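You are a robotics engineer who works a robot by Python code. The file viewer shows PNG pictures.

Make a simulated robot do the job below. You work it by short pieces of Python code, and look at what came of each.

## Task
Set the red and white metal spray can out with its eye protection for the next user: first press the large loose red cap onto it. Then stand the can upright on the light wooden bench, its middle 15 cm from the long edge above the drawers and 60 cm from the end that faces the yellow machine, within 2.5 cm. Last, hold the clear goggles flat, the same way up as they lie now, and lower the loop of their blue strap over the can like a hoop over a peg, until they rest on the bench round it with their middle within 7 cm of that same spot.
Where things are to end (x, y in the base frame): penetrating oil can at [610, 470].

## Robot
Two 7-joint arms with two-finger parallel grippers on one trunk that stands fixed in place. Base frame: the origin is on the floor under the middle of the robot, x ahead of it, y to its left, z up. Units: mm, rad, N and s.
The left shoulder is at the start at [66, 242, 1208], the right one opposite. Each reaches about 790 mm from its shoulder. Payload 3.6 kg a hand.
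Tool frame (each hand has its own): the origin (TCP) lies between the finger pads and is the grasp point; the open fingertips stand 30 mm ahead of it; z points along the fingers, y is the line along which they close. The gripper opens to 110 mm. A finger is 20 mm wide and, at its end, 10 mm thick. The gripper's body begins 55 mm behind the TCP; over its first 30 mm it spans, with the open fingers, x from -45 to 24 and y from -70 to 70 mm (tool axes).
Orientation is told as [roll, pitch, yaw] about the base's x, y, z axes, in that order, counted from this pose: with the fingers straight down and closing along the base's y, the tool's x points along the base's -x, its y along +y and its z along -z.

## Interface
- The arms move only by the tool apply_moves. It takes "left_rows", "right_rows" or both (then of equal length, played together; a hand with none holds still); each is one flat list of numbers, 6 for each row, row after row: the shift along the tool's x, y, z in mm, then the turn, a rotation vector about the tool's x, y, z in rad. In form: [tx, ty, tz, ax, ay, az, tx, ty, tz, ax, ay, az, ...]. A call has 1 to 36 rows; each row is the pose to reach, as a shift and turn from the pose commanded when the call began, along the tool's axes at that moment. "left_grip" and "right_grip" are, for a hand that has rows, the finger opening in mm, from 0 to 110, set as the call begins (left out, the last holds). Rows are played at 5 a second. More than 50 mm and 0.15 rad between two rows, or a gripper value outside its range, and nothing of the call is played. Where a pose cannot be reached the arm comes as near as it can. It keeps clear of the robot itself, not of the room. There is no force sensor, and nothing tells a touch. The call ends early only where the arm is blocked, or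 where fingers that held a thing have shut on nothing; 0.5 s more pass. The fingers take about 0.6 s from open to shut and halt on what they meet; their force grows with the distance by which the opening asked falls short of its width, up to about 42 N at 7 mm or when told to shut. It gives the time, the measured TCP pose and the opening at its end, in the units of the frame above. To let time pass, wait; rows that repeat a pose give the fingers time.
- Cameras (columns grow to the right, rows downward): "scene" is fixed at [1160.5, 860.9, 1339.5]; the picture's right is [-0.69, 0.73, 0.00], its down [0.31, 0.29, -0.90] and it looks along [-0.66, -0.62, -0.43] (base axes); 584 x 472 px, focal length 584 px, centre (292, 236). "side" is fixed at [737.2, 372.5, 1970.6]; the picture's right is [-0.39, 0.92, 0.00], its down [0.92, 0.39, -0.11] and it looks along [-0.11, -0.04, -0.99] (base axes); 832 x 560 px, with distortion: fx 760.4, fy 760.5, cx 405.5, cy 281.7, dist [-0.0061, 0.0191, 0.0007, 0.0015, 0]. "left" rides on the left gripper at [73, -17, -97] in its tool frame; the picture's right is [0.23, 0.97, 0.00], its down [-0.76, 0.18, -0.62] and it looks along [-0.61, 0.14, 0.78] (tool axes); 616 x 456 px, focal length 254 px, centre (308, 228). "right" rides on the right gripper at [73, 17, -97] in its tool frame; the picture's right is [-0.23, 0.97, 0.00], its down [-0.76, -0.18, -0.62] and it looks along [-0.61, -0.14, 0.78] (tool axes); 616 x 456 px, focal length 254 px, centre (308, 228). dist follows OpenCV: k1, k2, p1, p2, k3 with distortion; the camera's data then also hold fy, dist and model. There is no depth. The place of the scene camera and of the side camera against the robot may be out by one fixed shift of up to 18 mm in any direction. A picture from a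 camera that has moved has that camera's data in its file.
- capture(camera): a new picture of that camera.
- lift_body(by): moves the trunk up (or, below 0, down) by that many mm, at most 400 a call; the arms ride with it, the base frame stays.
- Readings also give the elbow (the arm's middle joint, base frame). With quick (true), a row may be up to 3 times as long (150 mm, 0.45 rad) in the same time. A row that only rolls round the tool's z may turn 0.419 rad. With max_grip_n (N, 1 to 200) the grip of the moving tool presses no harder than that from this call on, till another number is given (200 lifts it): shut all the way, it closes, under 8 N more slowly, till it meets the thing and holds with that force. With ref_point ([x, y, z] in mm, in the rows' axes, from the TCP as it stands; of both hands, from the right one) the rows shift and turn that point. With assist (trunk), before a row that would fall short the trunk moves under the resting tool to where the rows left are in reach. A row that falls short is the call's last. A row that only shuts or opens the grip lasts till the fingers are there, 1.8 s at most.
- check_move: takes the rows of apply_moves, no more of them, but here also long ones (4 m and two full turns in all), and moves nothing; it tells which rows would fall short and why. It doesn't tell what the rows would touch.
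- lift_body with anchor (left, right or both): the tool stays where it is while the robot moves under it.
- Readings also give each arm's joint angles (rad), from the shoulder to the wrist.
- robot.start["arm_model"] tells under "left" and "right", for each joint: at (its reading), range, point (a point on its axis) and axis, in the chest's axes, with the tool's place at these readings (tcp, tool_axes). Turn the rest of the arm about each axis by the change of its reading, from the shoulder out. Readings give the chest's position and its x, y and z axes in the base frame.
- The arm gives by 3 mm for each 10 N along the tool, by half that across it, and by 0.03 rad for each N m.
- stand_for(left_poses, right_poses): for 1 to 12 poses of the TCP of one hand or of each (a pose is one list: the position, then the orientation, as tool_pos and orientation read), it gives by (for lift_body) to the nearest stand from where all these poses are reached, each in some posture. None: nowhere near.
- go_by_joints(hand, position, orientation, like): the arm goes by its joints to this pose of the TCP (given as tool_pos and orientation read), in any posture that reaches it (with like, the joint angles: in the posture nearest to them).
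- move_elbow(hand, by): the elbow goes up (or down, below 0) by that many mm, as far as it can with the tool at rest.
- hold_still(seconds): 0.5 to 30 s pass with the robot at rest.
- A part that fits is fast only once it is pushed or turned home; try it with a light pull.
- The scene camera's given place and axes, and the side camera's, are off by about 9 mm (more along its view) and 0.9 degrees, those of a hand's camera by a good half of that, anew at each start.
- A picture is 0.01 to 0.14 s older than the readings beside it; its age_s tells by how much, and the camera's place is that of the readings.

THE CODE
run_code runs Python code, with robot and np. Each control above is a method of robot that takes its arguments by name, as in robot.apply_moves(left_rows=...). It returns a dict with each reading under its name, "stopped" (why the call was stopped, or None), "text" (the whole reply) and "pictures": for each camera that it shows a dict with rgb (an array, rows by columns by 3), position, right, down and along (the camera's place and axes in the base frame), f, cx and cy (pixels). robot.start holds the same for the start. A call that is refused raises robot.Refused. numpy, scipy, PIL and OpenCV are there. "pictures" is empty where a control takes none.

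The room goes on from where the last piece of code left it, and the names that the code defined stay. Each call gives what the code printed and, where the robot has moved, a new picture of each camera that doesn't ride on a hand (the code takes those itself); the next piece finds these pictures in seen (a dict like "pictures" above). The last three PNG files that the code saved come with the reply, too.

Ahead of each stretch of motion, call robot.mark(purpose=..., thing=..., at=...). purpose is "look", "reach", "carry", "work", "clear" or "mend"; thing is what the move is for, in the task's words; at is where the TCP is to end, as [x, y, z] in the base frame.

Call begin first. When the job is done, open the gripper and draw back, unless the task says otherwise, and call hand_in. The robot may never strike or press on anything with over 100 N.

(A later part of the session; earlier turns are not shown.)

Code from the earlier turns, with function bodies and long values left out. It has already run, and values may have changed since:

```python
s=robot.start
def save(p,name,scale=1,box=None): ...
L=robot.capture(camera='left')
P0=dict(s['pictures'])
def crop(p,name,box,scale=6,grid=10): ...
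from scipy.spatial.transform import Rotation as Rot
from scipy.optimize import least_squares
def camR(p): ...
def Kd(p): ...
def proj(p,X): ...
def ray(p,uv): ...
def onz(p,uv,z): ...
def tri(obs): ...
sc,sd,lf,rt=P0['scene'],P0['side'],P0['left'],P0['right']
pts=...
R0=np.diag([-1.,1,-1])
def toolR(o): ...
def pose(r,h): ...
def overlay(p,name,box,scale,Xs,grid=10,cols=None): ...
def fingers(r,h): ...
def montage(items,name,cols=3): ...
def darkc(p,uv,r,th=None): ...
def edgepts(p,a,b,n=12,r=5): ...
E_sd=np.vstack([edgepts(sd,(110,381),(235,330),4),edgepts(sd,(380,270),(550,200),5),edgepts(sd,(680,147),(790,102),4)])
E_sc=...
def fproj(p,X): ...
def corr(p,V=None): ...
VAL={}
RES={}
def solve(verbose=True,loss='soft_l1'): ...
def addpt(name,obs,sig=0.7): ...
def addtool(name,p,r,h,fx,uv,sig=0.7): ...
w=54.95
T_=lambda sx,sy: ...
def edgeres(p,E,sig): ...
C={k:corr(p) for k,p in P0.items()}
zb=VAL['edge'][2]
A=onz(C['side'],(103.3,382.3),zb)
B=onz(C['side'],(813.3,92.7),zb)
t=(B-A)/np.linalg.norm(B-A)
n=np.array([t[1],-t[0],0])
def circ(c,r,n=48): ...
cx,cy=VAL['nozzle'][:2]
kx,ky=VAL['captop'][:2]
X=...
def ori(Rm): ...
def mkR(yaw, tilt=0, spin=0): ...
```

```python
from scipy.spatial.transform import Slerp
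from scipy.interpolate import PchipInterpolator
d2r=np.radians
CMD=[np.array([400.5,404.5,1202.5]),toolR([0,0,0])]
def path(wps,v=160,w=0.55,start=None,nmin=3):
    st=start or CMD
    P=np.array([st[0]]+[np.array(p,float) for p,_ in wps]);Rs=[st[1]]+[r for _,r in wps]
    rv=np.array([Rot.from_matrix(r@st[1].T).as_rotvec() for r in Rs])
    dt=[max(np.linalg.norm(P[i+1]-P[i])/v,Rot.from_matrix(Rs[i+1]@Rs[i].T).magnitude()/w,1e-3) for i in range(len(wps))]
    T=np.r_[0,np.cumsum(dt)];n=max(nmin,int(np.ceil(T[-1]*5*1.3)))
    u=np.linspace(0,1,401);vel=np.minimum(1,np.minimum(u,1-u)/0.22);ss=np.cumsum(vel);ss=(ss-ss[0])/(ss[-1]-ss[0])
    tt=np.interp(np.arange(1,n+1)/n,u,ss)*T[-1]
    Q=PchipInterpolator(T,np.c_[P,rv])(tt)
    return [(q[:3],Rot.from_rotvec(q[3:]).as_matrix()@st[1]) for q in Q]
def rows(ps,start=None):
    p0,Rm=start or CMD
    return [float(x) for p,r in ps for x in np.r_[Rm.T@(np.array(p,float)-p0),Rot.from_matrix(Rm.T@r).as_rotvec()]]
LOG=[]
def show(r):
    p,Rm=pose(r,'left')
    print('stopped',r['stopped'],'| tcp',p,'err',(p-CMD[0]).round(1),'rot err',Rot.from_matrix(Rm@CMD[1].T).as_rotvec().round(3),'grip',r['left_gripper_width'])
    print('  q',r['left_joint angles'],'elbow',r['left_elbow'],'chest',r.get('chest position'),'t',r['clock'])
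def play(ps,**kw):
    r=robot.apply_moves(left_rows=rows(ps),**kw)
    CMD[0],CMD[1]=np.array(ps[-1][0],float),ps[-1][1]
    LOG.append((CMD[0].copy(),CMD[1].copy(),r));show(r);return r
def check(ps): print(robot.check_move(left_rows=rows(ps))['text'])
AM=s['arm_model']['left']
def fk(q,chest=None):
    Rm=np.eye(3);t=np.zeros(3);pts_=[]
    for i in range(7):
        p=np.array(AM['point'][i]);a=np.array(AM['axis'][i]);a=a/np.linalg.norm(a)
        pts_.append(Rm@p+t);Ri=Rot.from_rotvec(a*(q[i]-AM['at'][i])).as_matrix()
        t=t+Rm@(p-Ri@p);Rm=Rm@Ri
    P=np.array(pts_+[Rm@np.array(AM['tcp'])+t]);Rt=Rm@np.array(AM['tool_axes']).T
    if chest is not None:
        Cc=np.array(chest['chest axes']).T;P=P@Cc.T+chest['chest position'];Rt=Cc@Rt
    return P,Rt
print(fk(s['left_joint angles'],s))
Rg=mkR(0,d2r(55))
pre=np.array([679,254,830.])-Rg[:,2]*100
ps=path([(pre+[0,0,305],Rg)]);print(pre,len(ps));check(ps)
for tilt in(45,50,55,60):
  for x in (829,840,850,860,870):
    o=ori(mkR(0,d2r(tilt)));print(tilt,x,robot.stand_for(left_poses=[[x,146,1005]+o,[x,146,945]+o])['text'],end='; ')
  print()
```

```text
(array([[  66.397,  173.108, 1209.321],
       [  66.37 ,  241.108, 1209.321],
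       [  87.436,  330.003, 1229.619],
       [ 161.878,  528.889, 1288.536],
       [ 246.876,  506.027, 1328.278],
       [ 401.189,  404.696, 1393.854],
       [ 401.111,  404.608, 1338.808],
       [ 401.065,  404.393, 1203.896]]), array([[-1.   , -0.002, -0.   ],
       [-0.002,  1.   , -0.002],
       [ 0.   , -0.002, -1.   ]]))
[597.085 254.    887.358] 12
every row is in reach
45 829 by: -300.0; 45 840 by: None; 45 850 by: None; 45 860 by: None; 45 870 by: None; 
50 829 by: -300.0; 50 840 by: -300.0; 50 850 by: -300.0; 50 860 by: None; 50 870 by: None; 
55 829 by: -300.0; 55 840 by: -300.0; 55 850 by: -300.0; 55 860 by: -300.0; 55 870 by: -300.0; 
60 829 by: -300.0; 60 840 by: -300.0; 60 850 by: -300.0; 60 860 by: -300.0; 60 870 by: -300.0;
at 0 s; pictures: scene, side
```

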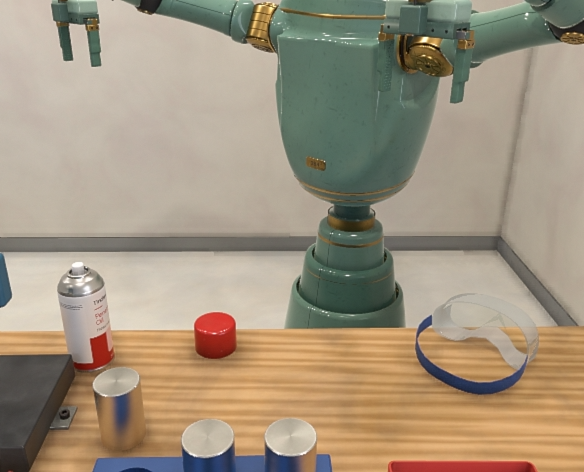

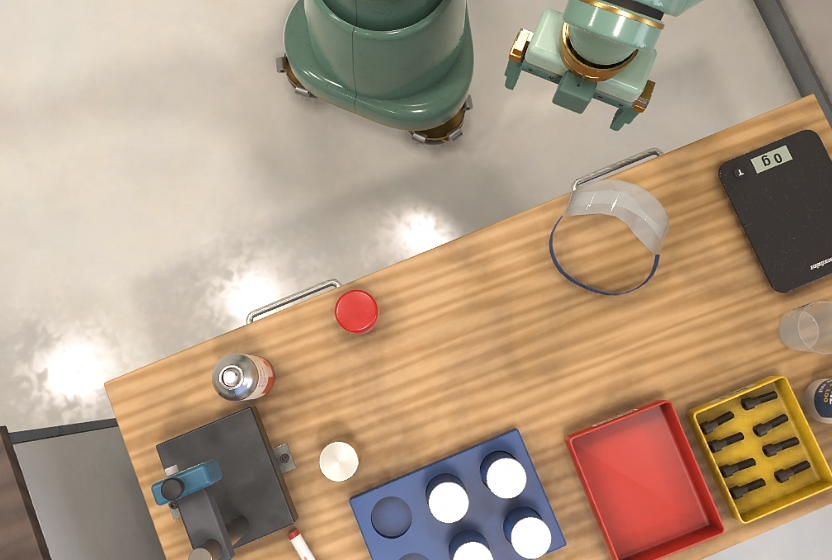

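```python
def snap(cams=('left','scene','side'),n=1):
    out={}
    for c in cams:
        ps=[robot.capture(camera=c)['pictures'][c] for _ in range(n)]
        p=ps[-1];p['cam']=c
        if n>1:p['rgb']=np.mean([q['rgb'] for q in ps],0).round().astype(np.uint8)
        out[c]=p
    return out
robot.mark(purpose='reach',thing='large loose red cap',at=[679,254,830])
r1=play(path([([597,254,1200],Rg)]),left_grip=100)
P1=snap();save(P1['left'],'l.png',2)
```

```text
stopped None | tcp [ 596.2  254.5 1199.5] err [-0.8  0.5 -0.5] rot err [-0.001  0.001  0.004] grip 99.8
  q [1.988, 0.949, -1.602, 1.937, 1.375, -1.421, 1.52] elbow [263.6, 482.1, 1265.2] chest [47.3, -0.6, 1211.4] t 3.4
at 3 s; pictures: scene, side, l.png
```

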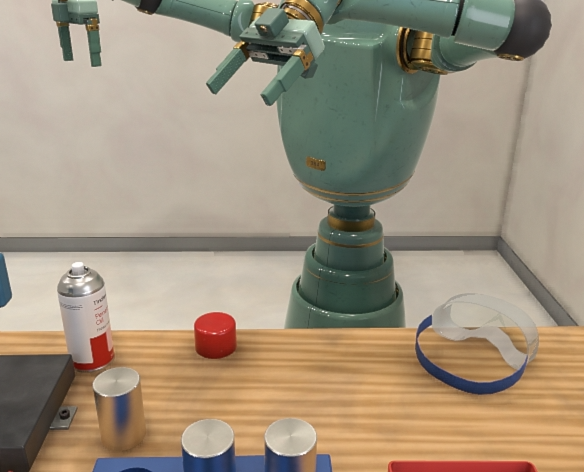

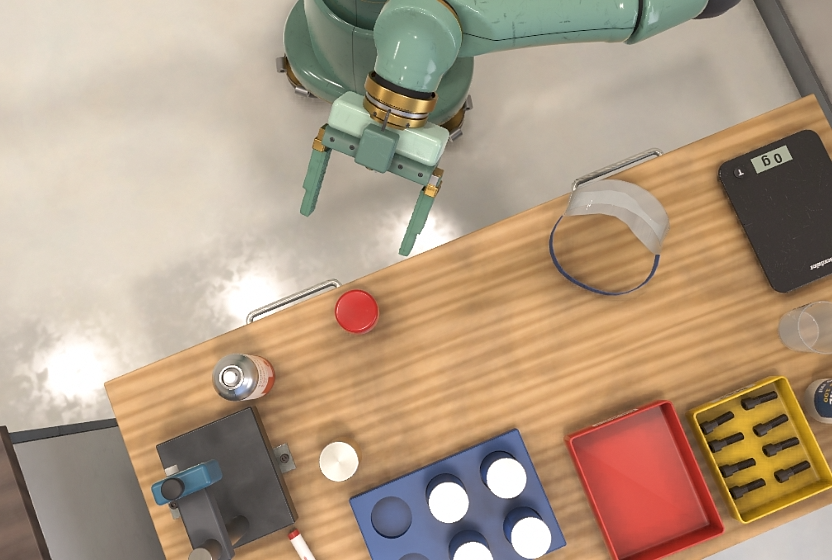

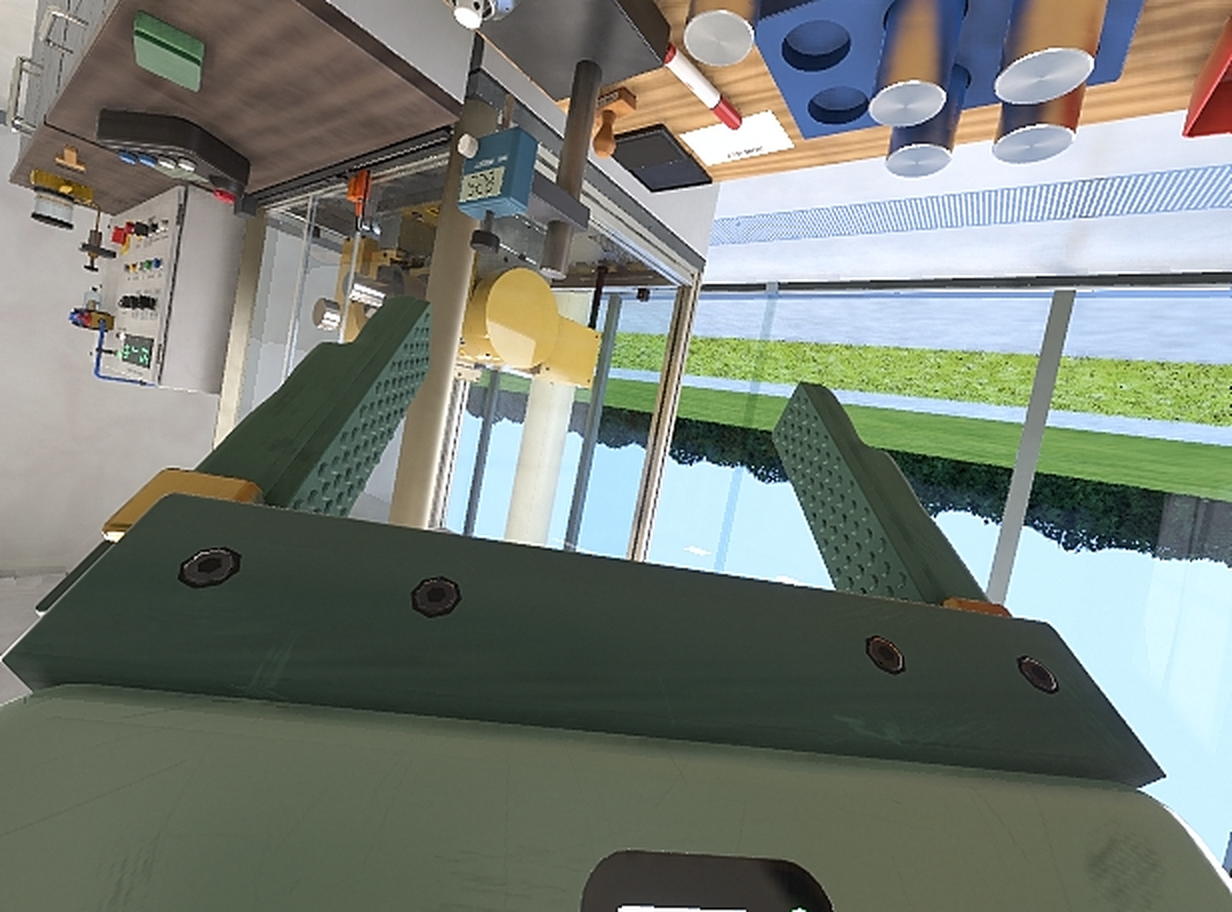

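```python
robot.mark(purpose='reach',thing='large loose red cap',at=[597,254,900])
r2=robot.lift_body(by=-300);print(r2['text'])
P2=snap();save(P2['left'],'l.png',2)
```

```text
clock: 7.5
left_tool_pos: [597.9, 256.1, 913.9]
left_orientation: [0.0, -0.951, -0.001]
left_gripper_width: 99.8
left_joint angles: [1.969, 1.108, -1.079, 2.368, 1.557, -1.876, 1.756]
left_elbow: [342.6, 509.3, 924.9]
right_tool_pos: [503.3, -387.1, 889.7]
right_orientation: [0.0, 0.01, 0.0]
right_gripper_width: 109.8
right_joint angles: [2.244, 1.292, -1.278, 1.939, -2.457, 2.688, 2.717]
right_elbow: [290.0, -532.8, 952.6]
trunk travel left (down, up): [-44.0, 719.0]
chest position: [163.5, -0.0, 932.1]
chest axes: [[0.8913, -0.0002, -0.4534], [0.0003, 1.0, 0.0002], [0.4534, -0.0003, 0.8913]]
stopped: the arm was blocked; the commanded pose is now the measured one
at 8 s; pictures: scene, side, l.png
```

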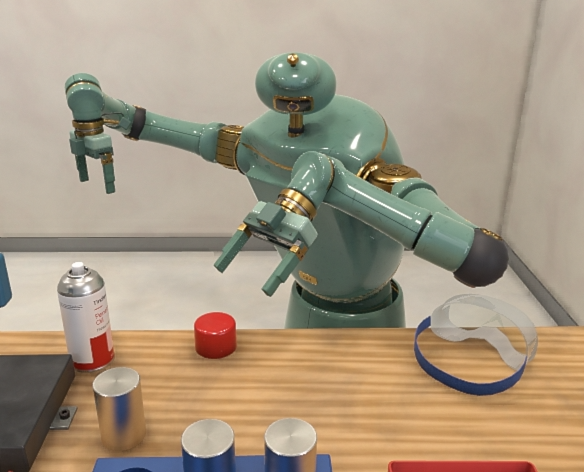

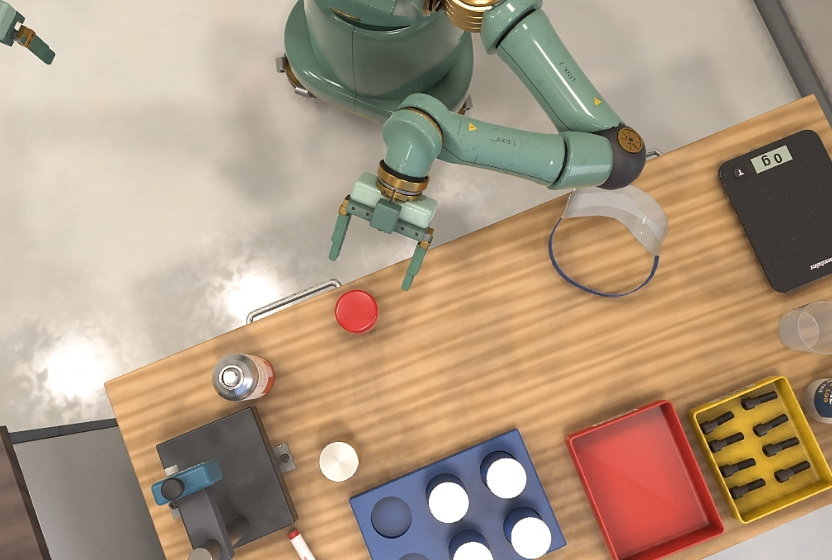

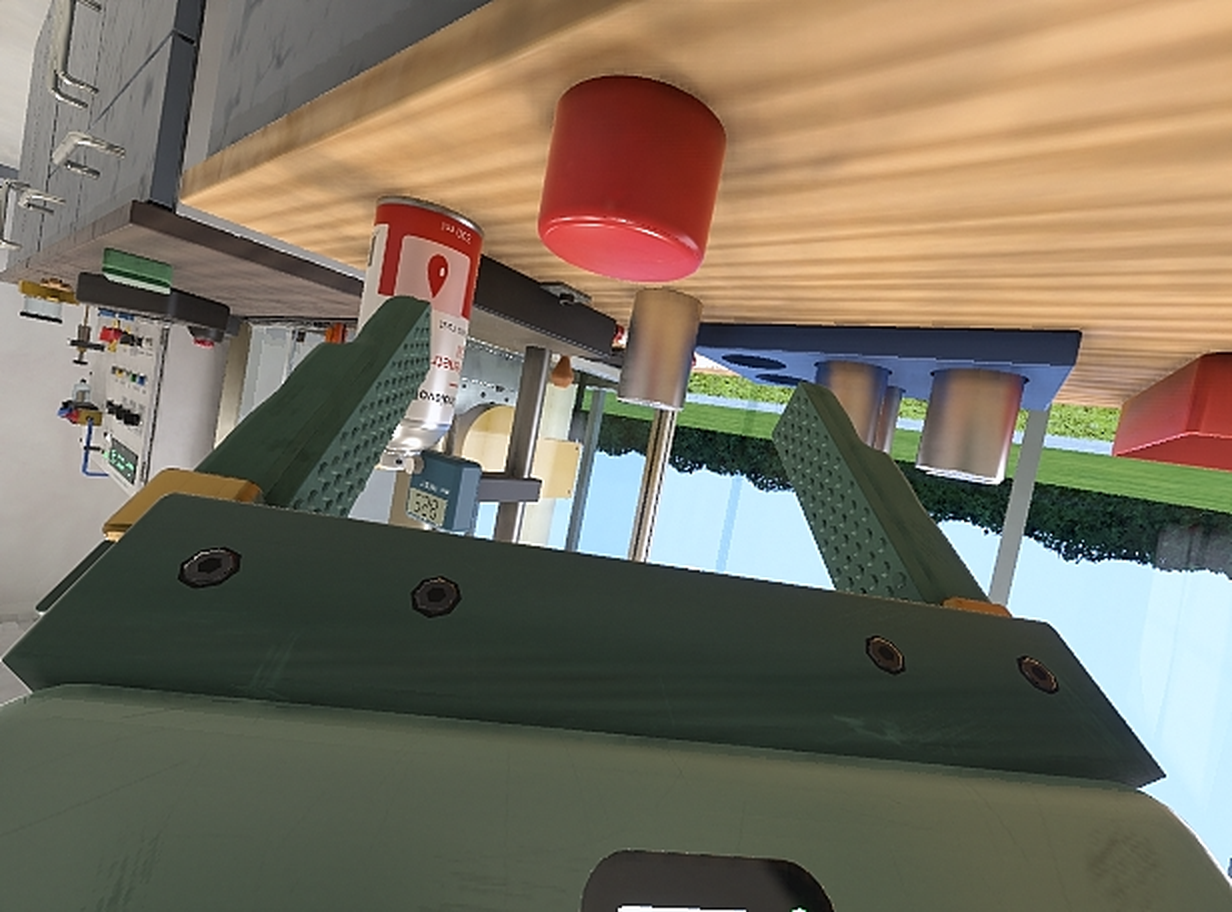

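```python
CMD[0],CMD[1]=pose(r2,'left')
montage([(sc,(400,210,560,405),4),(P2['scene'],(400,210,560,405),4),(sd,(530,110,690,305),4),(P2['side'],(530,110,690,305),4)],'a.png',2)
Pq,_=fk(r2['left_joint angles'],r2);print(Pq)
print(tri([(corr(P2['scene']),(483,257)),(corr(P2['side']),(618,158))]))
rng=np.array(AM['range'])
def ik(p,Rm,q0,chest,ez=None):
    def F(q):
        P,Rt=fk(q,chest)
        e=np.r_[P[-1]-p,Rot.from_matrix(Rt@Rm.T).as_rotvec()*200,(q-q0)*0.3]
        return e if ez is None else np.r_[e,(P[3,2]-ez)*0.1]
    r=least_squares(F,np.clip(q0,rng[:,0]+1e-3,rng[:,1]-1e-3),bounds=(rng[:,0],rng[:,1]))
    return r.x,np.linalg.norm(r.fun[:6]),fk(r.x,chest)[0][3]
q2=np.array(r2['left_joint angles'])
for ez in (925,1000,1050,1100):
    q,e,el=ik(CMD[0],CMD[1],q2,r2,ez);print(ez,q,e,el)
    for wp in ([679,254,830],[700,240,1000],[829,146,1005],[829,146,950],[720,300,970],[610,467,960]):
        p0=fk(q,r2)[0][-1]
        for a in np.linspace(0.2,1,5): q,e,el=ik(p0+(np.array(wp)-p0)*a,Rg,q,r2)
        print('    ',wp,q,round(e,1),el.round())
```

```text
[[ 180.934  173.696  923.517]
 [ 180.954  241.696  923.531]
 [ 222.688  325.405  920.554]
 [ 343.946  509.354  925.656]
 [ 393.553  435.079  962.393]
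 [ 443.431  255.769 1023.565]
 [ 488.287  255.919  991.659]
 [ 598.303  256.255  913.57 ]]
(array([346.637, 515.925, 928.379]), [[0.2, -0.0], [-0.2, 0.1]])
925 [ 1.964  1.107 -1.07   2.367  1.563 -1.878  1.752] 1.1052959289677752e-05 [344.009 509.32  925.001]
     [679, 254, 830] [ 1.735  0.999 -1.151  2.127  1.135 -1.578  1.566] 0.0 [367. 490. 877.]
     [700, 240, 1000] [ 2.134  0.809 -1.07   1.85   1.585 -1.882  1.499] 0.0 [413. 450. 959.]
     [829, 146, 1005] [ 2.183  0.32  -1.131  1.141  1.307 -1.622  1.212] 0.0 [481. 315. 979.]
     [829, 146, 950] [ 2.081  0.374 -1.166  1.258  1.228 -1.564  1.274] 0.0 [481. 330. 947.]
     [720, 300, 970] [ 2.042  0.94  -1.058  1.806  1.499 -1.673  1.279] 0.0 [386. 479. 938.]
     [610, 467, 960] [ 1.94   1.555 -0.974  1.961  1.752 -1.358  0.828] 0.0 [212. 553. 937.]
1000 [ 2.599  1.148 -1.785  2.367  1.489 -1.552  1.767] 0.0013040308336167055 [314.969 514.503 999.877]
     [679, 254, 830] [ 2.332  1.02  -1.864  2.127  1.098 -1.301  1.738] 0.0 [363. 493. 969.]
     [700, 240, 1000] [ 2.631  0.868 -1.725  1.85   1.623 -1.457  1.485] 0.0 [ 369.  461. 1044.]
     [829, 146, 1005] [ 2.473  0.364 -1.69   1.141  1.578 -1.299  1.257] 0.0 [ 457.  326. 1047.]
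     [829, 146, 950] [ 2.405  0.41  -1.737  1.258  1.458 -1.233  1.36 ] 0.0 [ 461.  339. 1025.]
     [720, 300, 970] [ 2.548  0.993 -1.731  1.806  1.542 -1.321  1.297] 0.0 [ 353.  487. 1014.]
     [610, 467, 960] [ 2.629  1.557 -1.671  1.961  1.753 -1.344  0.826] 0.0 [210. 553. 940.]
1050 [ 2.967  1.073 -2.206  2.367  1.437 -1.343  1.791] 0.016610621267609406 [ 296.775  504.606 1048.734]
     [679, 254, 830] [ 2.631  0.932 -2.233  2.127  1.051 -1.134  1.856] 0.0 [ 361.  478. 1022.]
     [700, 240, 1000] [ 2.912  0.801 -2.1    1.85   1.649 -1.204  1.469] 0.0 [ 344.  448. 1094.]
     [829, 146, 1005] [ 2.632  0.322 -2.001  1.141  1.737 -1.1    1.239] 0.0 [ 440.  315. 1083.]
     [829, 146, 950] [ 2.583  0.353 -2.059  1.258  1.59  -1.019  1.371] 0.0 [ 446.  325. 1067.]
     [720, 300, 970] [ 2.84   0.93  -2.125  1.806  1.568 -1.102  1.301] 0.0 [ 336.  477. 1061.]
     [610, 467, 960] [ 2.967  1.556 -2.013  1.961  1.753 -1.338  0.825] 0.0 [210. 553. 941.]
1100 [ 2.967  1.069 -2.206  2.366  1.439 -1.345  1.795] 0.6562396049437028 [ 297.411  503.927 1049.567]
     [679, 254, 830] [ 2.631  0.932 -2.233  2.127  1.051 -1.134  1.856] 0.0 [ 361.  478. 1022.]
     [700, 240, 1000] [ 2.912  0.801 -2.101  1.85   1.649 -1.203  1.469] 0.0 [ 344.  448. 1094.]
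     [829, 146, 1005] [ 2.632  0.321 -2.002  1.141  1.737 -1.1    1.239] 0.0 [ 440.  315. 1083.]
     [829, 146, 950] [ 2.583  0.353 -2.06   1.258  1.59  -1.019  1.371] 0.0 [ 446.  325. 1068.]
     [720, 300, 970] [ 2.84   0.93  -2.126  1.806  1.568 -1.101  1.301] 0.0 [ 336.  477. 1061.]
     [610, 467, 960] [ 2.967  1.556 -2.013  1.961  1.753 -1.338  0.825] 0.0 [210. 553. 941.]
at 8 s; pictures: a.png
```

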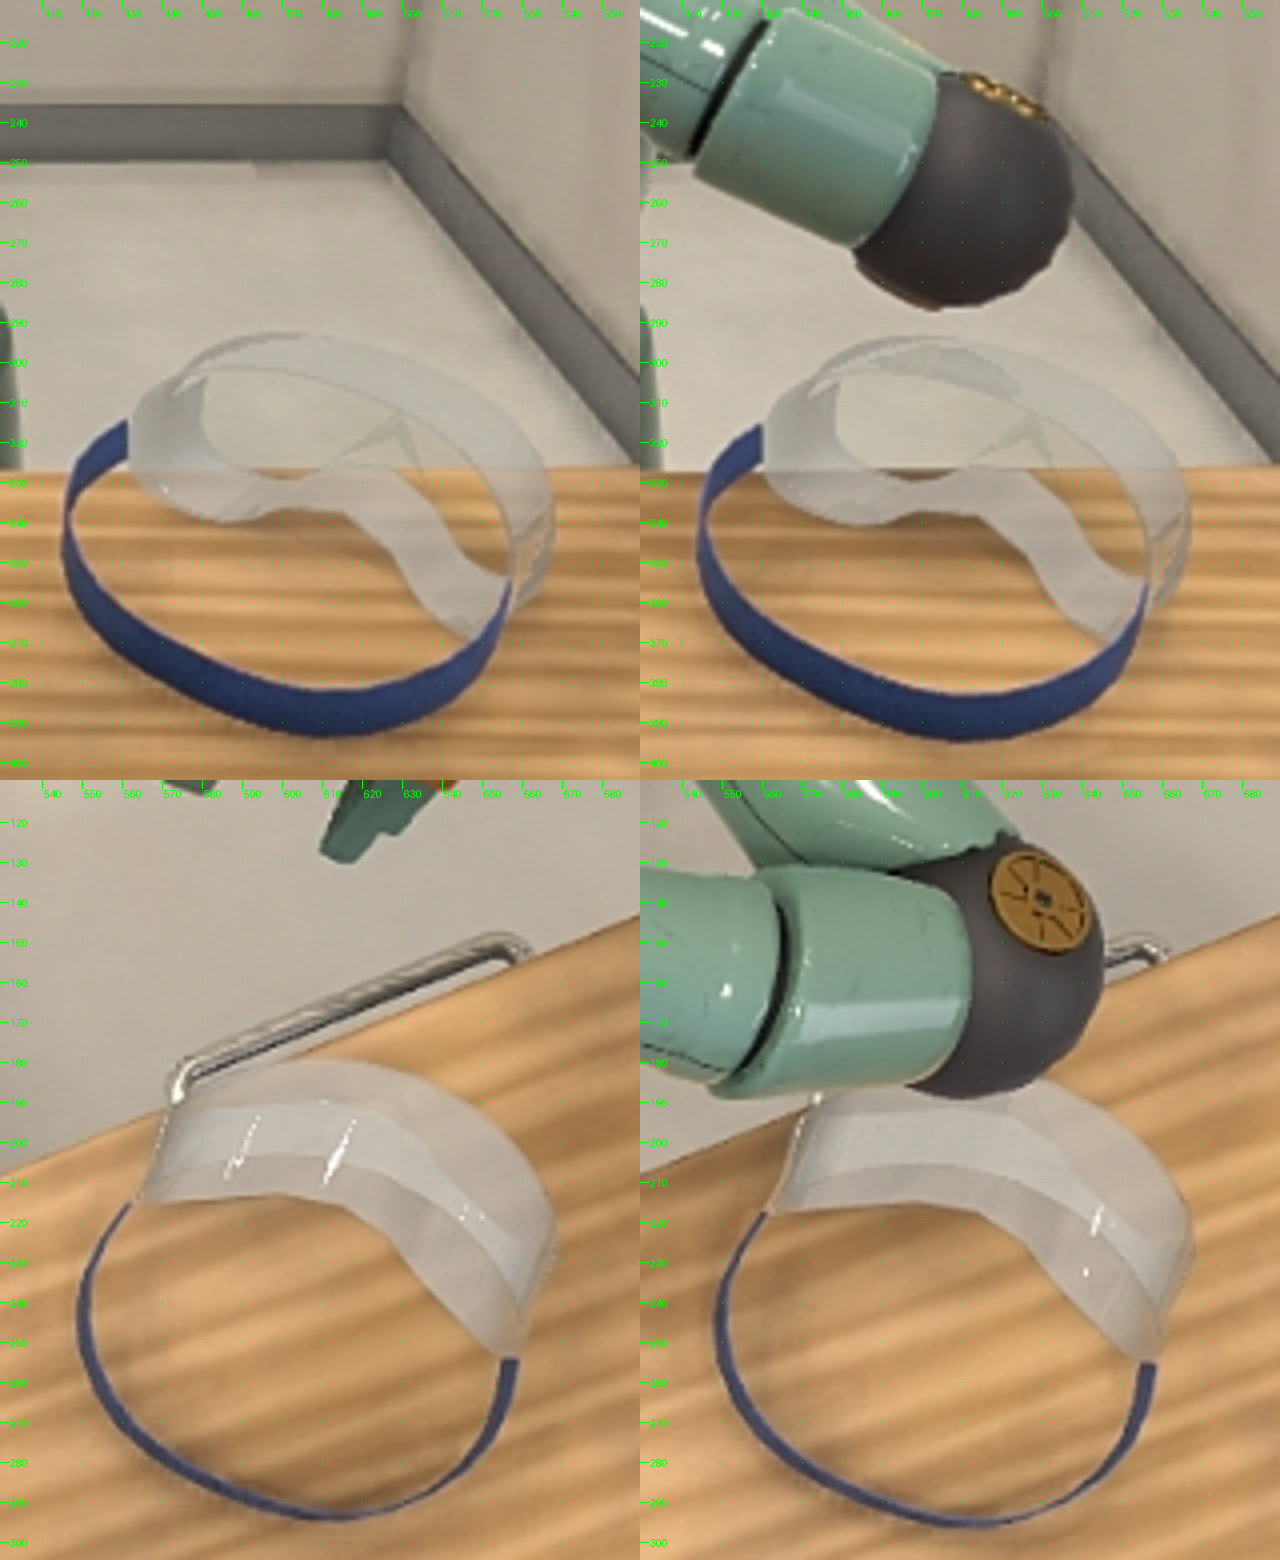

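```python
robot.mark(purpose='mend',thing='clear goggles',at=CMD[0].tolist())
r3=robot.move_elbow(hand='left',by=100);show(r3);print(r3['text'])
P3=snap(n=3)
check(path([([679,254,830],Rg)]))
for yaw in (0,-8):
  Ry=mkR(d2r(yaw),d2r(55))
  check([([679,254,830],Rg),([700,240,1000],Ry),([829,146,1005],Ry),([829,146,940],Ry),([845,146,1005],Ry),([610,467,960],mkR(d2r(20),d2r(55)))])
save(P3['left'],'l.png',2)
```

```text
stopped None | tcp [600.3 255.9 912.5] err [ 2.4 -0.2 -1.4] rot err [0.    0.    0.002] grip 99.8
  q [2.813, 1.115, -2.023, 2.368, 1.464, -1.447, 1.784] elbow [305.5, 511.6, 1026.2] chest [164.8, 0.3, 929.9] t 9.2
clock: 9.2
left_tool_pos: [600.3, 255.9, 912.5]
left_orientation: [0.0, -0.951, 0.001]
left_gripper_width: 99.8
left_joint angles: [2.813, 1.115, -2.023, 2.368, 1.464, -1.447, 1.784]
left_elbow: [305.5, 511.6, 1026.2]
right_tool_pos: [502.4, -386.1, 890.7]
right_orientation: [0.0, 0.01, 0.002]
right_gripper_width: 109.8
right_joint angles: [2.283, 1.293, -1.318, 1.939, -2.435, 2.669, 2.73]
right_elbow: [289.8, -533.9, 957.0]
trunk travel left (down, up): [-44.0, 719.0]
chest position: [164.8, 0.3, 929.9]
chest axes: [[0.89, 0.0, -0.4559], [0.0, 1.0, -0.0001], [0.4559, 0.0001, 0.89]]
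every row is in reach
every row is in reach
every row is in reach
at 9 s; pictures: scene, side, l.png
```

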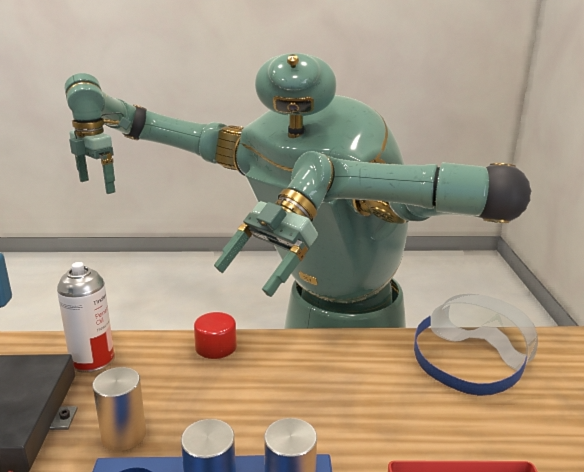

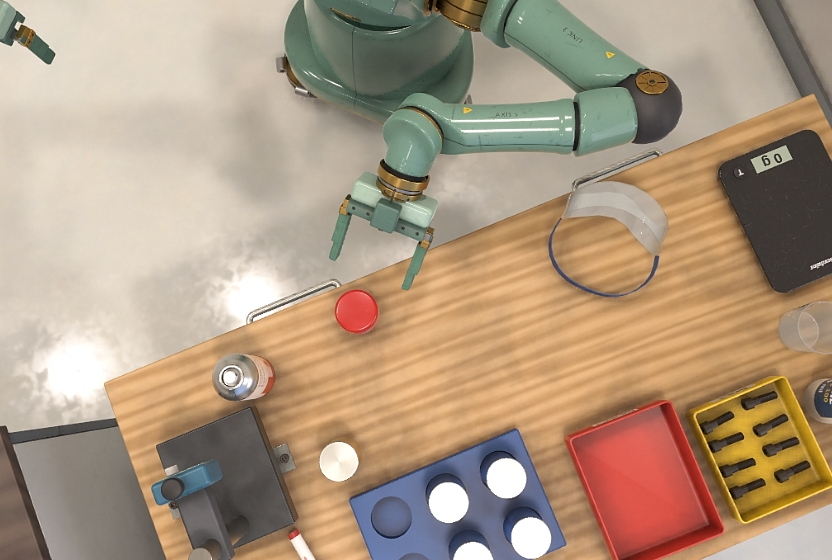

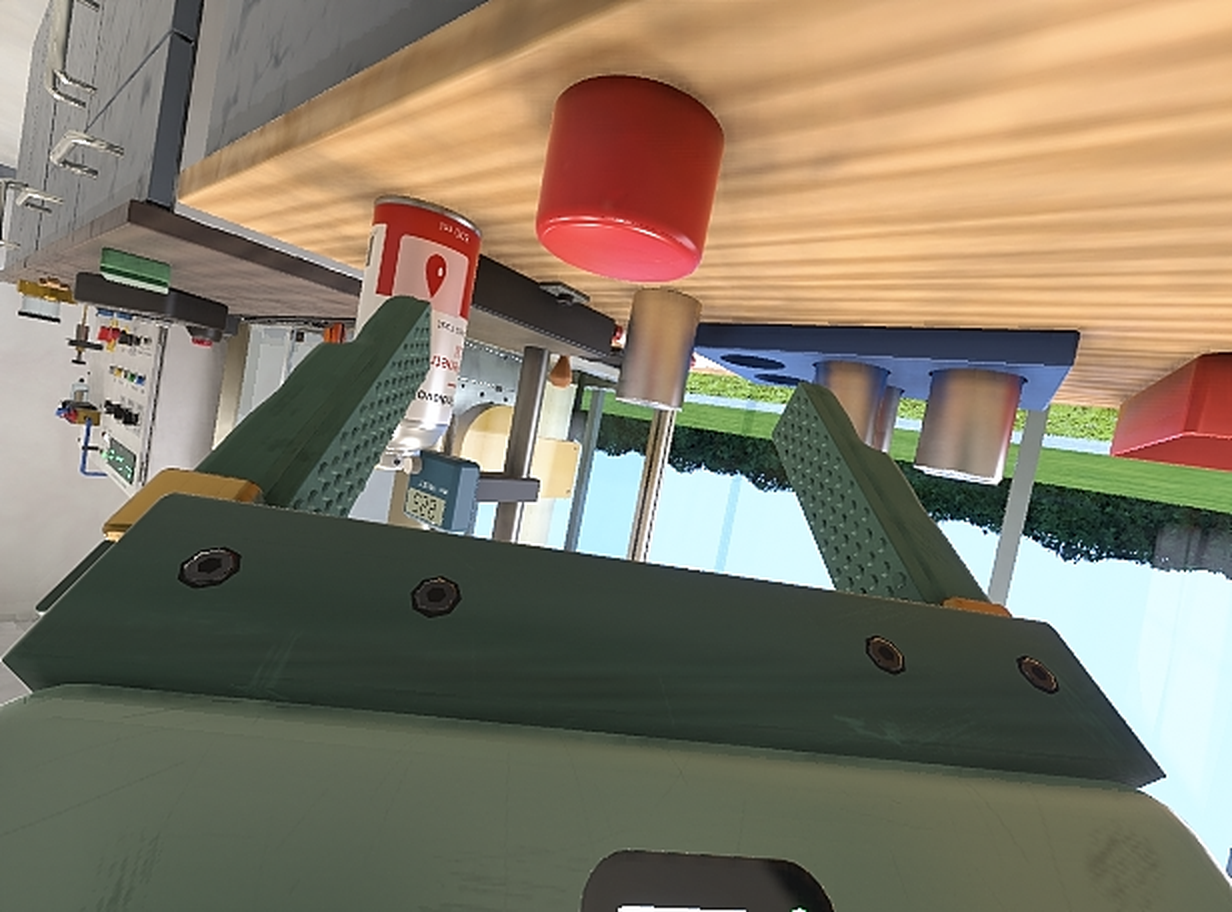

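```python
from scipy import ndimage as ni
print(fk(r3['left_joint angles'],r3)[0][-1], fk(r1['left_joint angles'],r1)[0][-1])
off=np.array([73,-17,-97.])
for P,r in((P0,s),(P1,r1),(P2,r2),(P3,r3)):
    p,Rm=pose(r,'left');print(p,P['left']['position']-Rm@off, camR(P['left'])@Rm[:,2])
it=[]
for P,r in((P1,r1),(P3,r3)):
    for c in('scene','side'):
        q=corr(P[c]);F=fingers(r,'left')
        for f in F:
            u,v=proj(q,f[:4].mean(0))[0].astype(int);it.append((q,(u-20,v-20,u+20,v+20),10,F))
montage(it,'a.png',4)
it=[]
for c in('scene','side'):
    q=corr(P3[c]);F=fingers(r3,'right')
    for f in F:
        u,v=proj(q,f[:4].mean(0))[0].astype(int)
        if u>20: it.append((q,(u-20,v-20,u+20,v+20),10,F))
montage(it,'b.png',3)
overlay(corr(P3['left']),'c.png',(80,20,380,260),5,X+[[A]])
```

```text
[598.941 256.622 911.938] [ 596.815  253.905 1201.506]
[ 400.5  404.6 1201.2] [ 400.66   404.349 1203.629] [-0.001 -0.623  0.782]
[ 596.2  254.5 1199.5] [ 596.66   255.21  1200.938] [ 0.    -0.622  0.783]
[597.9 256.1 913.9] [598.878 254.979 913.577] [-0.002 -0.627  0.779]
[600.3 255.9 912.5] [599.344 255.721 913.077] [-0.001 -0.626  0.78 ]
at 9 s; pictures: a.png, b.png, c.png
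```

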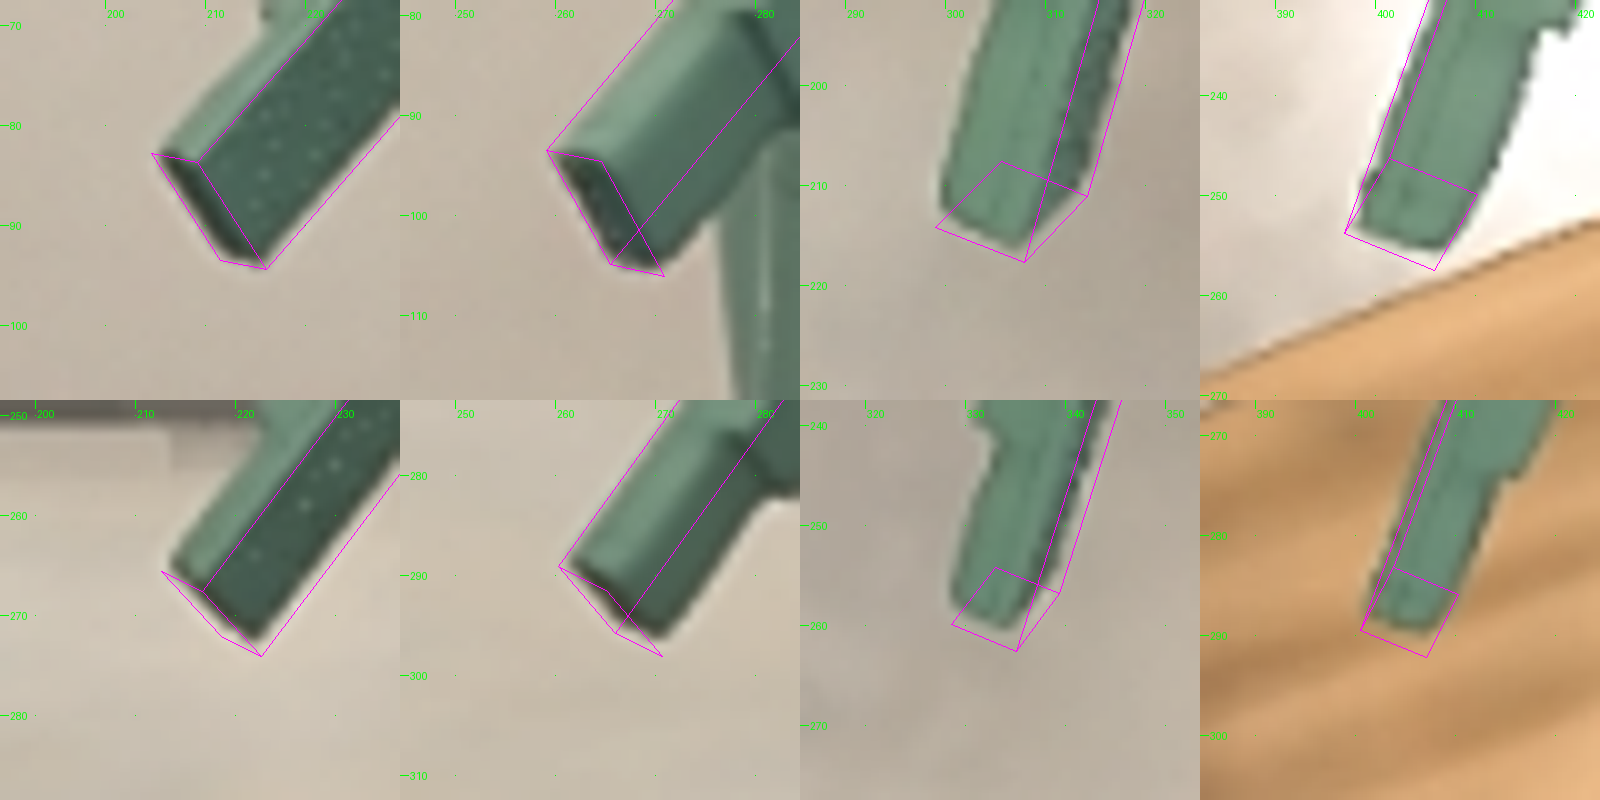

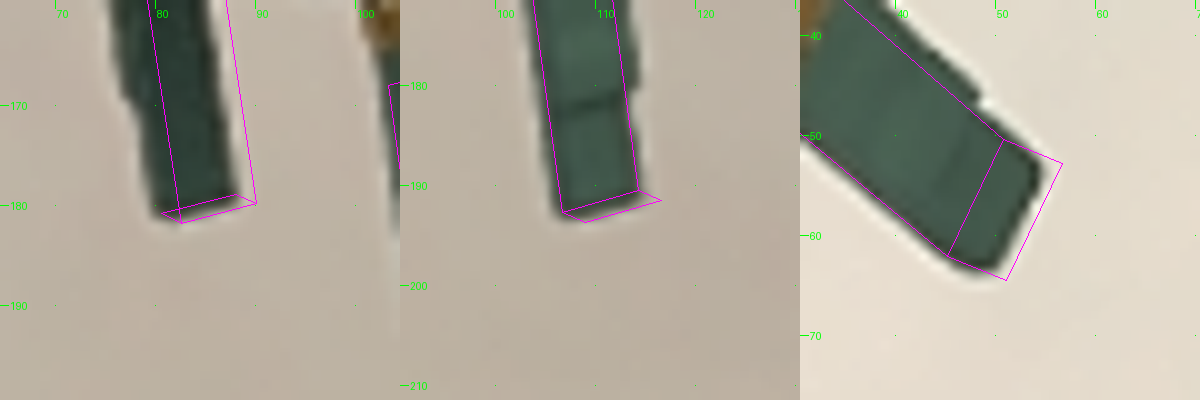

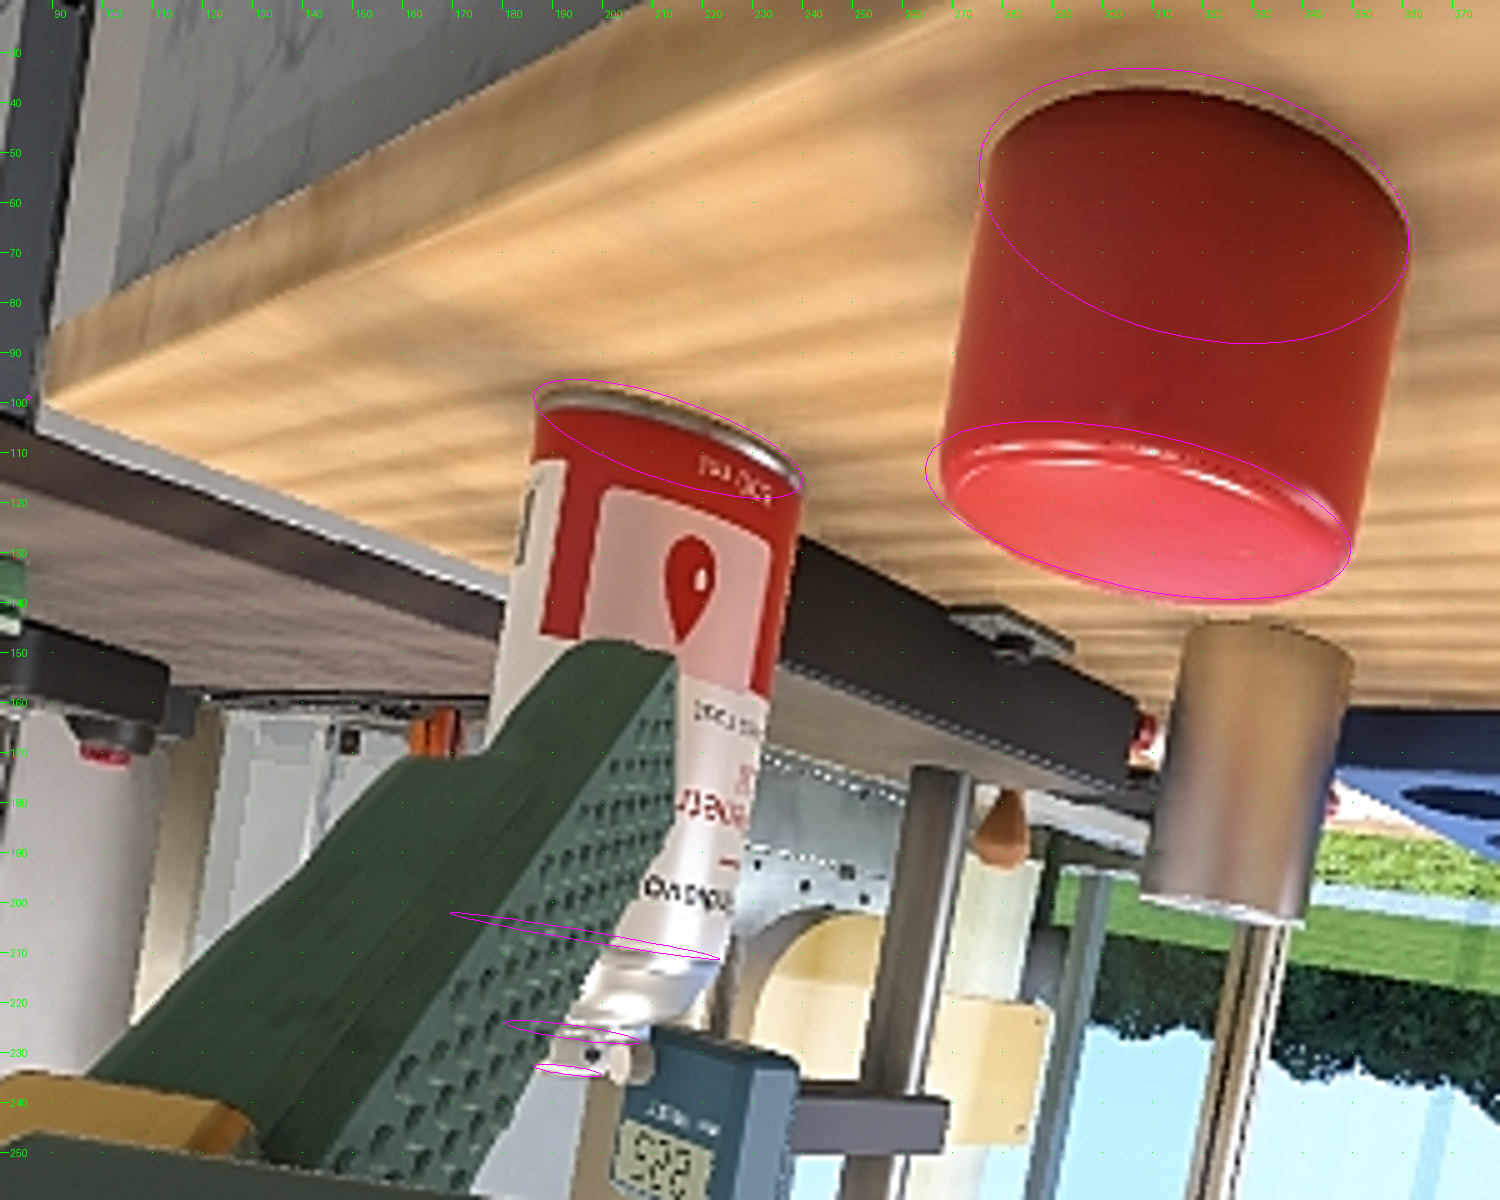

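```python
def corr(p,V=None):
    V=V or VAL
    d=V['c_'+p['cam']]
    if 'R0' not in p: p['R0']=camR(p)
    Rm=p['R0'];q=dict(p);R2=Rot.from_rotvec(d[:3]).as_matrix()@Rm
    q['position']=p['position']+Rm.T@d[3:]
    if 'nz' in p:
        e=V[p['nz']];q['position']=q['position']+e[:3];R2=R2@Rot.from_rotvec(e[3:]).as_matrix().T
    q['R']=R2;q['right'],q['down'],q['along']=R2
    return q
def addnoise(p,name):
    p['nz']=name;VAL[name]=np.zeros(6);RES['prior_'+name]=lambda V:V[name]/np.array([.8]*3+[.0015]*3)
for i,P in((0,P0),(1,P1),(3,P3)): addnoise(P['left'],f'n{i}')
def best(r,P):
    p,Rm=pose(r,'left');q=dict(r);q['left_tool_pos']=(p+(P['left']['position']-Rm@off)+fk(r['left_joint angles'],r)[0][-1])/3;return q
b0,b1,b3=best(s,P0),best(r1,P1),best(r3,P3)
def TT(sx,sy,w): return lambda V:[sx*V['tip'][0],sy*w,V['tip'][1]]
# hand camera in the tool frame
pT=dict(cam='left',f=254.3,cx=308.,cy=228.,position=off)
Rs=np.mean([camR(P['left'])@pose(r,'left')[1] for P,r in((P0,s),(P1,r1),(P2,r2),(P3,r3))],0);pT['right'],pT['down'],pT['along']=Rs
for i,(sx,sy,uv) in enumerate([(1,-1,(205,148.7)),(-1,-1,(205.6,182)),(1,1,(406.8,192)),(-1,1,(392.6,218.8))]):
    RES[f'lf_f{i}']=lambda V,sx=sx,sy=sy,uv=uv:(fproj(corr(pT,V),np.array(TT(sx,sy,54.95)(V)))[0]-uv)/0.7
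addtool('sc_l1',sc,b0,'left',T_(-1,1),(449.4,102.2));addtool('sc_l2',sc,b0,'left',T_(1,-1),(390.3,90),1.2)
addtool('sd_l1',sd,b0,'left',T_(-1,-1),(512.3,89.7));addtool('sd_l2',sd,b0,'left',T_(-1,1),(609.2,127.7))
for i,(p,r,sx,sy,uv) in enumerate([(sc,b1,1,-1,(215.6,94)),(sc,b1,-1,1,(259.7,93.6)),(sd,b1,-1,-1,(307.3,216.7)),(sd,b1,1,-1,(313.6,210.5)),(sd,b1,-1,1,(397.3,253.2)),
   (sc,b3,1,-1,(222,273)),(sc,b3,-1,1,(260.8,288.3)),(sd,b3,-1,-1,(334.3,261)),(sd,b3,-1,1,(400.6,288.2))]):
    addtool(f'tipx{i}',p,r,'left',TT(sx,sy,49.9),uv)
addtool('rr1',sc,r3,'right',TT(1,-1,54.9),(88.7,180),1);addtool('rr2',sc,r3,'right',TT(-1,1,54.9),(105.7,193.3),1)
def redness(rgb):
    g=rgb.astype(float);return (g[...,0]-g[...,1]*1.0)/(g[...,0]+g[...,1]+1)
def contour(p,c,th=0.3,n=40,rmax=120,f=redness):
    F=f(p['rgb']);out=[]
    for a in np.linspace(0,2*np.pi,n,endpoint=False):
        rr=np.arange(3,rmax,0.1);v=ni.map_coordinates(F,[c[1]+rr*np.sin(a),c[0]+rr*np.cos(a)],order=1)
        m=ni.binary_closing(np.r_[np.ones(50),v>th],np.ones(45))[50:];k=np.argmin(m)
        out.append((c[0]+rr[k]*np.cos(a),c[1]+rr[k]*np.sin(a)))
    return np.array(out)
def cylres(p,E,getc,sig=0.7,rnd=4.0):
    Ec=np.array([camR(p)@ray(p,e) for e in E])
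    def f(V):
        q=corr(p,V);c,ax,r,h=getc(V);D=Ec@q['R'];d0=np.linalg.norm(c+ax*h/2-q['position'])
        tt=d0+np.linspace(-1,1,81)*(r+h/2)
        Xs=q['position']+D[:,None,:]*tt[None,:,None]-c
        z=Xs@ax;rho=np.linalg.norm(Xs-z[...,None]*ax,axis=2)
        rr=np.where(z>h/2,rnd,0.3)
        a=rho-(r-rr);b=np.abs(z-h/2)-(h/2-rr)
        sdf=np.hypot(np.maximum(a,0),np.maximum(b,0))+np.minimum(np.maximum(a,b),0)-rr
        return sdf.min(1)/d0*q['f']/sig
    return f
Z=np.array([0,0,1.])
VAL['cap']=np.array([679,254,31.5,44]);VAL['zb']=np.array([801.]);RES['zb']=lambda V:(V['zb']-V['edge'][2]-0.7)/0.7
gcap=lambda V:(np.r_[V['cap'][:2],V['zb']],Z,V['cap'][2],V['cap'][3])
Es={}
for nm,p,c in(('sc',P3['scene'],(214,340)),('sd',P3['side'],(356,311)),('l3',P3['left'],(315,85))):
    Es[nm]=contour(p,c,0.27,24);RES['capsil_'+nm]=cylres(p,Es[nm],gcap,0.8)
addpt('nozzle',[(P3['left'],(193,234.3))],0.7);addpt('platecorner',[(P3['left'],(279.5,141.5))],1.2)
addpt('cornerA',[(sd,(103.3,382.3)),(P3['left'],(87.5,100.7))],1.0);RES['cA']=lambda V:(V['cornerA'][2]-V['zb']+0.5)/1
addpt('steel',[(P1['left'],(359.2,18.7))],0.7);addpt('st2',[(P1['left'],(453.3,51.5))],0.7);addpt('st3',[(P1['left'],(521.7,37.5))],0.7)
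import time;t0=time.time();SD=solve(False);print(time.time()-t0)
for k in('c_scene','c_side','c_left','n0','n1','n3','cap','zb','nozzle','captop','edge','tip','cornerA'):print(k,VAL[k],SD[k])
for k,f in RES.items():
    e=np.ravel(f(VAL))
    if np.abs(e).max()>1.3: print(k,e.round(1))
```

```text
5.162763357162476
c_scene [-0.017 -0.01   0.009 -1.087  1.869  6.232] [0.002 0.002 0.001 1.48  1.842 1.583]
c_side [-0.008  0.004 -0.004 -8.794 -3.915  8.324] [0.002 0.002 0.002 1.687 1.959 1.459]
c_left [ 0.003 -0.009 -0.002 -1.81   1.186  5.287] [0.003 0.002 0.002 0.447 0.548 0.566]
n0 [ 0.092  0.132 -0.086  0.    -0.     0.   ] [0.729 0.732 0.752 0.001 0.001 0.001]
n1 [ 0.25  -0.05   0.227  0.    -0.001 -0.   ] [0.759 0.724 0.752 0.001 0.001 0.001]
n3 [-0.091  0.151 -0.313  0.     0.001  0.   ] [0.695 0.559 0.649 0.001 0.001 0.001]
cap [678.566 254.757  31.707  45.17 ] [0.721 0.576 0.166 0.425]
zb [800.404] [0.84]
nozzle [828.956 147.291 960.883] [0.822 0.865 1.016]
captop [679.252 255.325 844.14 ] [1.273 1.305 1.946]
edge [  0.786 610.724 800.017] [0.002 0.94  0.959]
tip [ 9.598 29.775] [0.143 0.451]
cornerA [925.437 -60.567 800.22 ] [1.768 1.717 1.237]
prior_scene [-1.4 -0.9  0.7 -0.1  0.2  0.6]
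prior_left [ 0.5 -1.2 -0.3 -0.5  0.3  1.3]
nozzle_left_3521 [ 1.5 -0.8]
at 9 s; pictures: none, as the robot has not moved
```

```python
def sim(ps,r,pr=True):
    q=np.array(r['left_joint angles']);out=[]
    for p,Rm in ps:
        q,e,el=ik(np.array(p,float),Rm,q,r);out.append((q,e,el))
    if pr:
        for (p,_),(q,e,el) in list(zip(ps,out))[::-2][::-1]: print(np.round(p),q.round(2),round(e,1),el.round())
    return out
sim(path([([597,254,1200],Rg)],start=list(pose(s,'left'))),s);print('actual',r1['left_joint angles'],r1['left_elbow'])
CMD[0]=np.array([598.9,255.9,913.2]);CMD[1]=toolR([0,-0.951,0])
ps=path([([678.6,254.8,830.5],Rg)],v=100);sim(ps,r3);print(len(ps))
```

```text
[ 417.  392. 1201.] [ 2.4   1.24 -1.82  1.84  2.72 -2.34  1.48] 0.0 [ 168.  528. 1286.]
[ 457.  361. 1201.] [ 2.3   1.2  -1.72  1.89  2.42 -2.06  1.39] 0.0 [ 185.  521. 1285.]
[ 499.  329. 1201.] [ 2.2   1.14 -1.66  1.93  2.13 -1.82  1.36] 0.0 [ 204.  513. 1283.]
[ 541.  297. 1200.] [ 2.12  1.07 -1.63  1.96  1.82 -1.61  1.4 ] 0.0 [ 227.  501. 1279.]
[ 581.  266. 1200.] [ 2.03  0.99 -1.62  1.95  1.5  -1.46  1.48] 0.0 [ 252.  486. 1272.]
[ 597.  254. 1200.] [ 1.99  0.95 -1.62  1.94  1.37 -1.41  1.52] 0.0 [ 263.  478. 1268.]
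actual [1.988, 0.949, -1.602, 1.937, 1.375, -1.421, 1.52] [263.6, 482.1, 1265.2]
[613. 256. 898.] [ 2.76  1.09 -2.04  2.33  1.39 -1.4   1.78] 0.0 [ 316.  507. 1020.]
[639. 255. 872.] [ 2.66  1.06 -2.06  2.27  1.26 -1.33  1.79] 0.0 [ 334.  501. 1012.]
[664. 255. 845.] [ 2.57  1.01 -2.07  2.18  1.14 -1.26  1.79] 0.0 [ 351.  493. 1003.]
[679. 255. 830.] [ 2.52  0.98 -2.08  2.13  1.09 -1.21  1.8 ] 0.0 [361. 488. 997.]
8
at 9 s; pictures: none, as the robot has not moved
```

```python
robot.mark(purpose='reach',thing='large loose red cap',at=[678.6,254.8,830.5])
r4=play(ps)
P4=snap(n=2);save(P4['left'],'l.png',2)
b4=best(r4,P4);print(b4['left_tool_pos'])
F=fingers(b4,'left')+[circ((678.6,254.8,845.5),31.7),circ((678.6,254.8,800.4),31.7)]
montage([(corr(P4['scene']),(170,290,270,370),8,F),(corr(P4['side']),(305,265,405,355),8,F)],'a.png',2)
```

```text
stopped None | tcp [678.8 256.2 830.7] err [0.2 1.4 0.2] rot err [ 0.    -0.002  0.002] grip 99.8
  q [2.403, 1.012, -1.941, 2.133, 1.094, -1.274, 1.761] elbow [362.8, 490.3, 979.7] chest [164.4, 0.1, 930.4] t 11.2
[678.422 255.432 830.375]
at 11 s; pictures: scene, side, l.png, a.png
```

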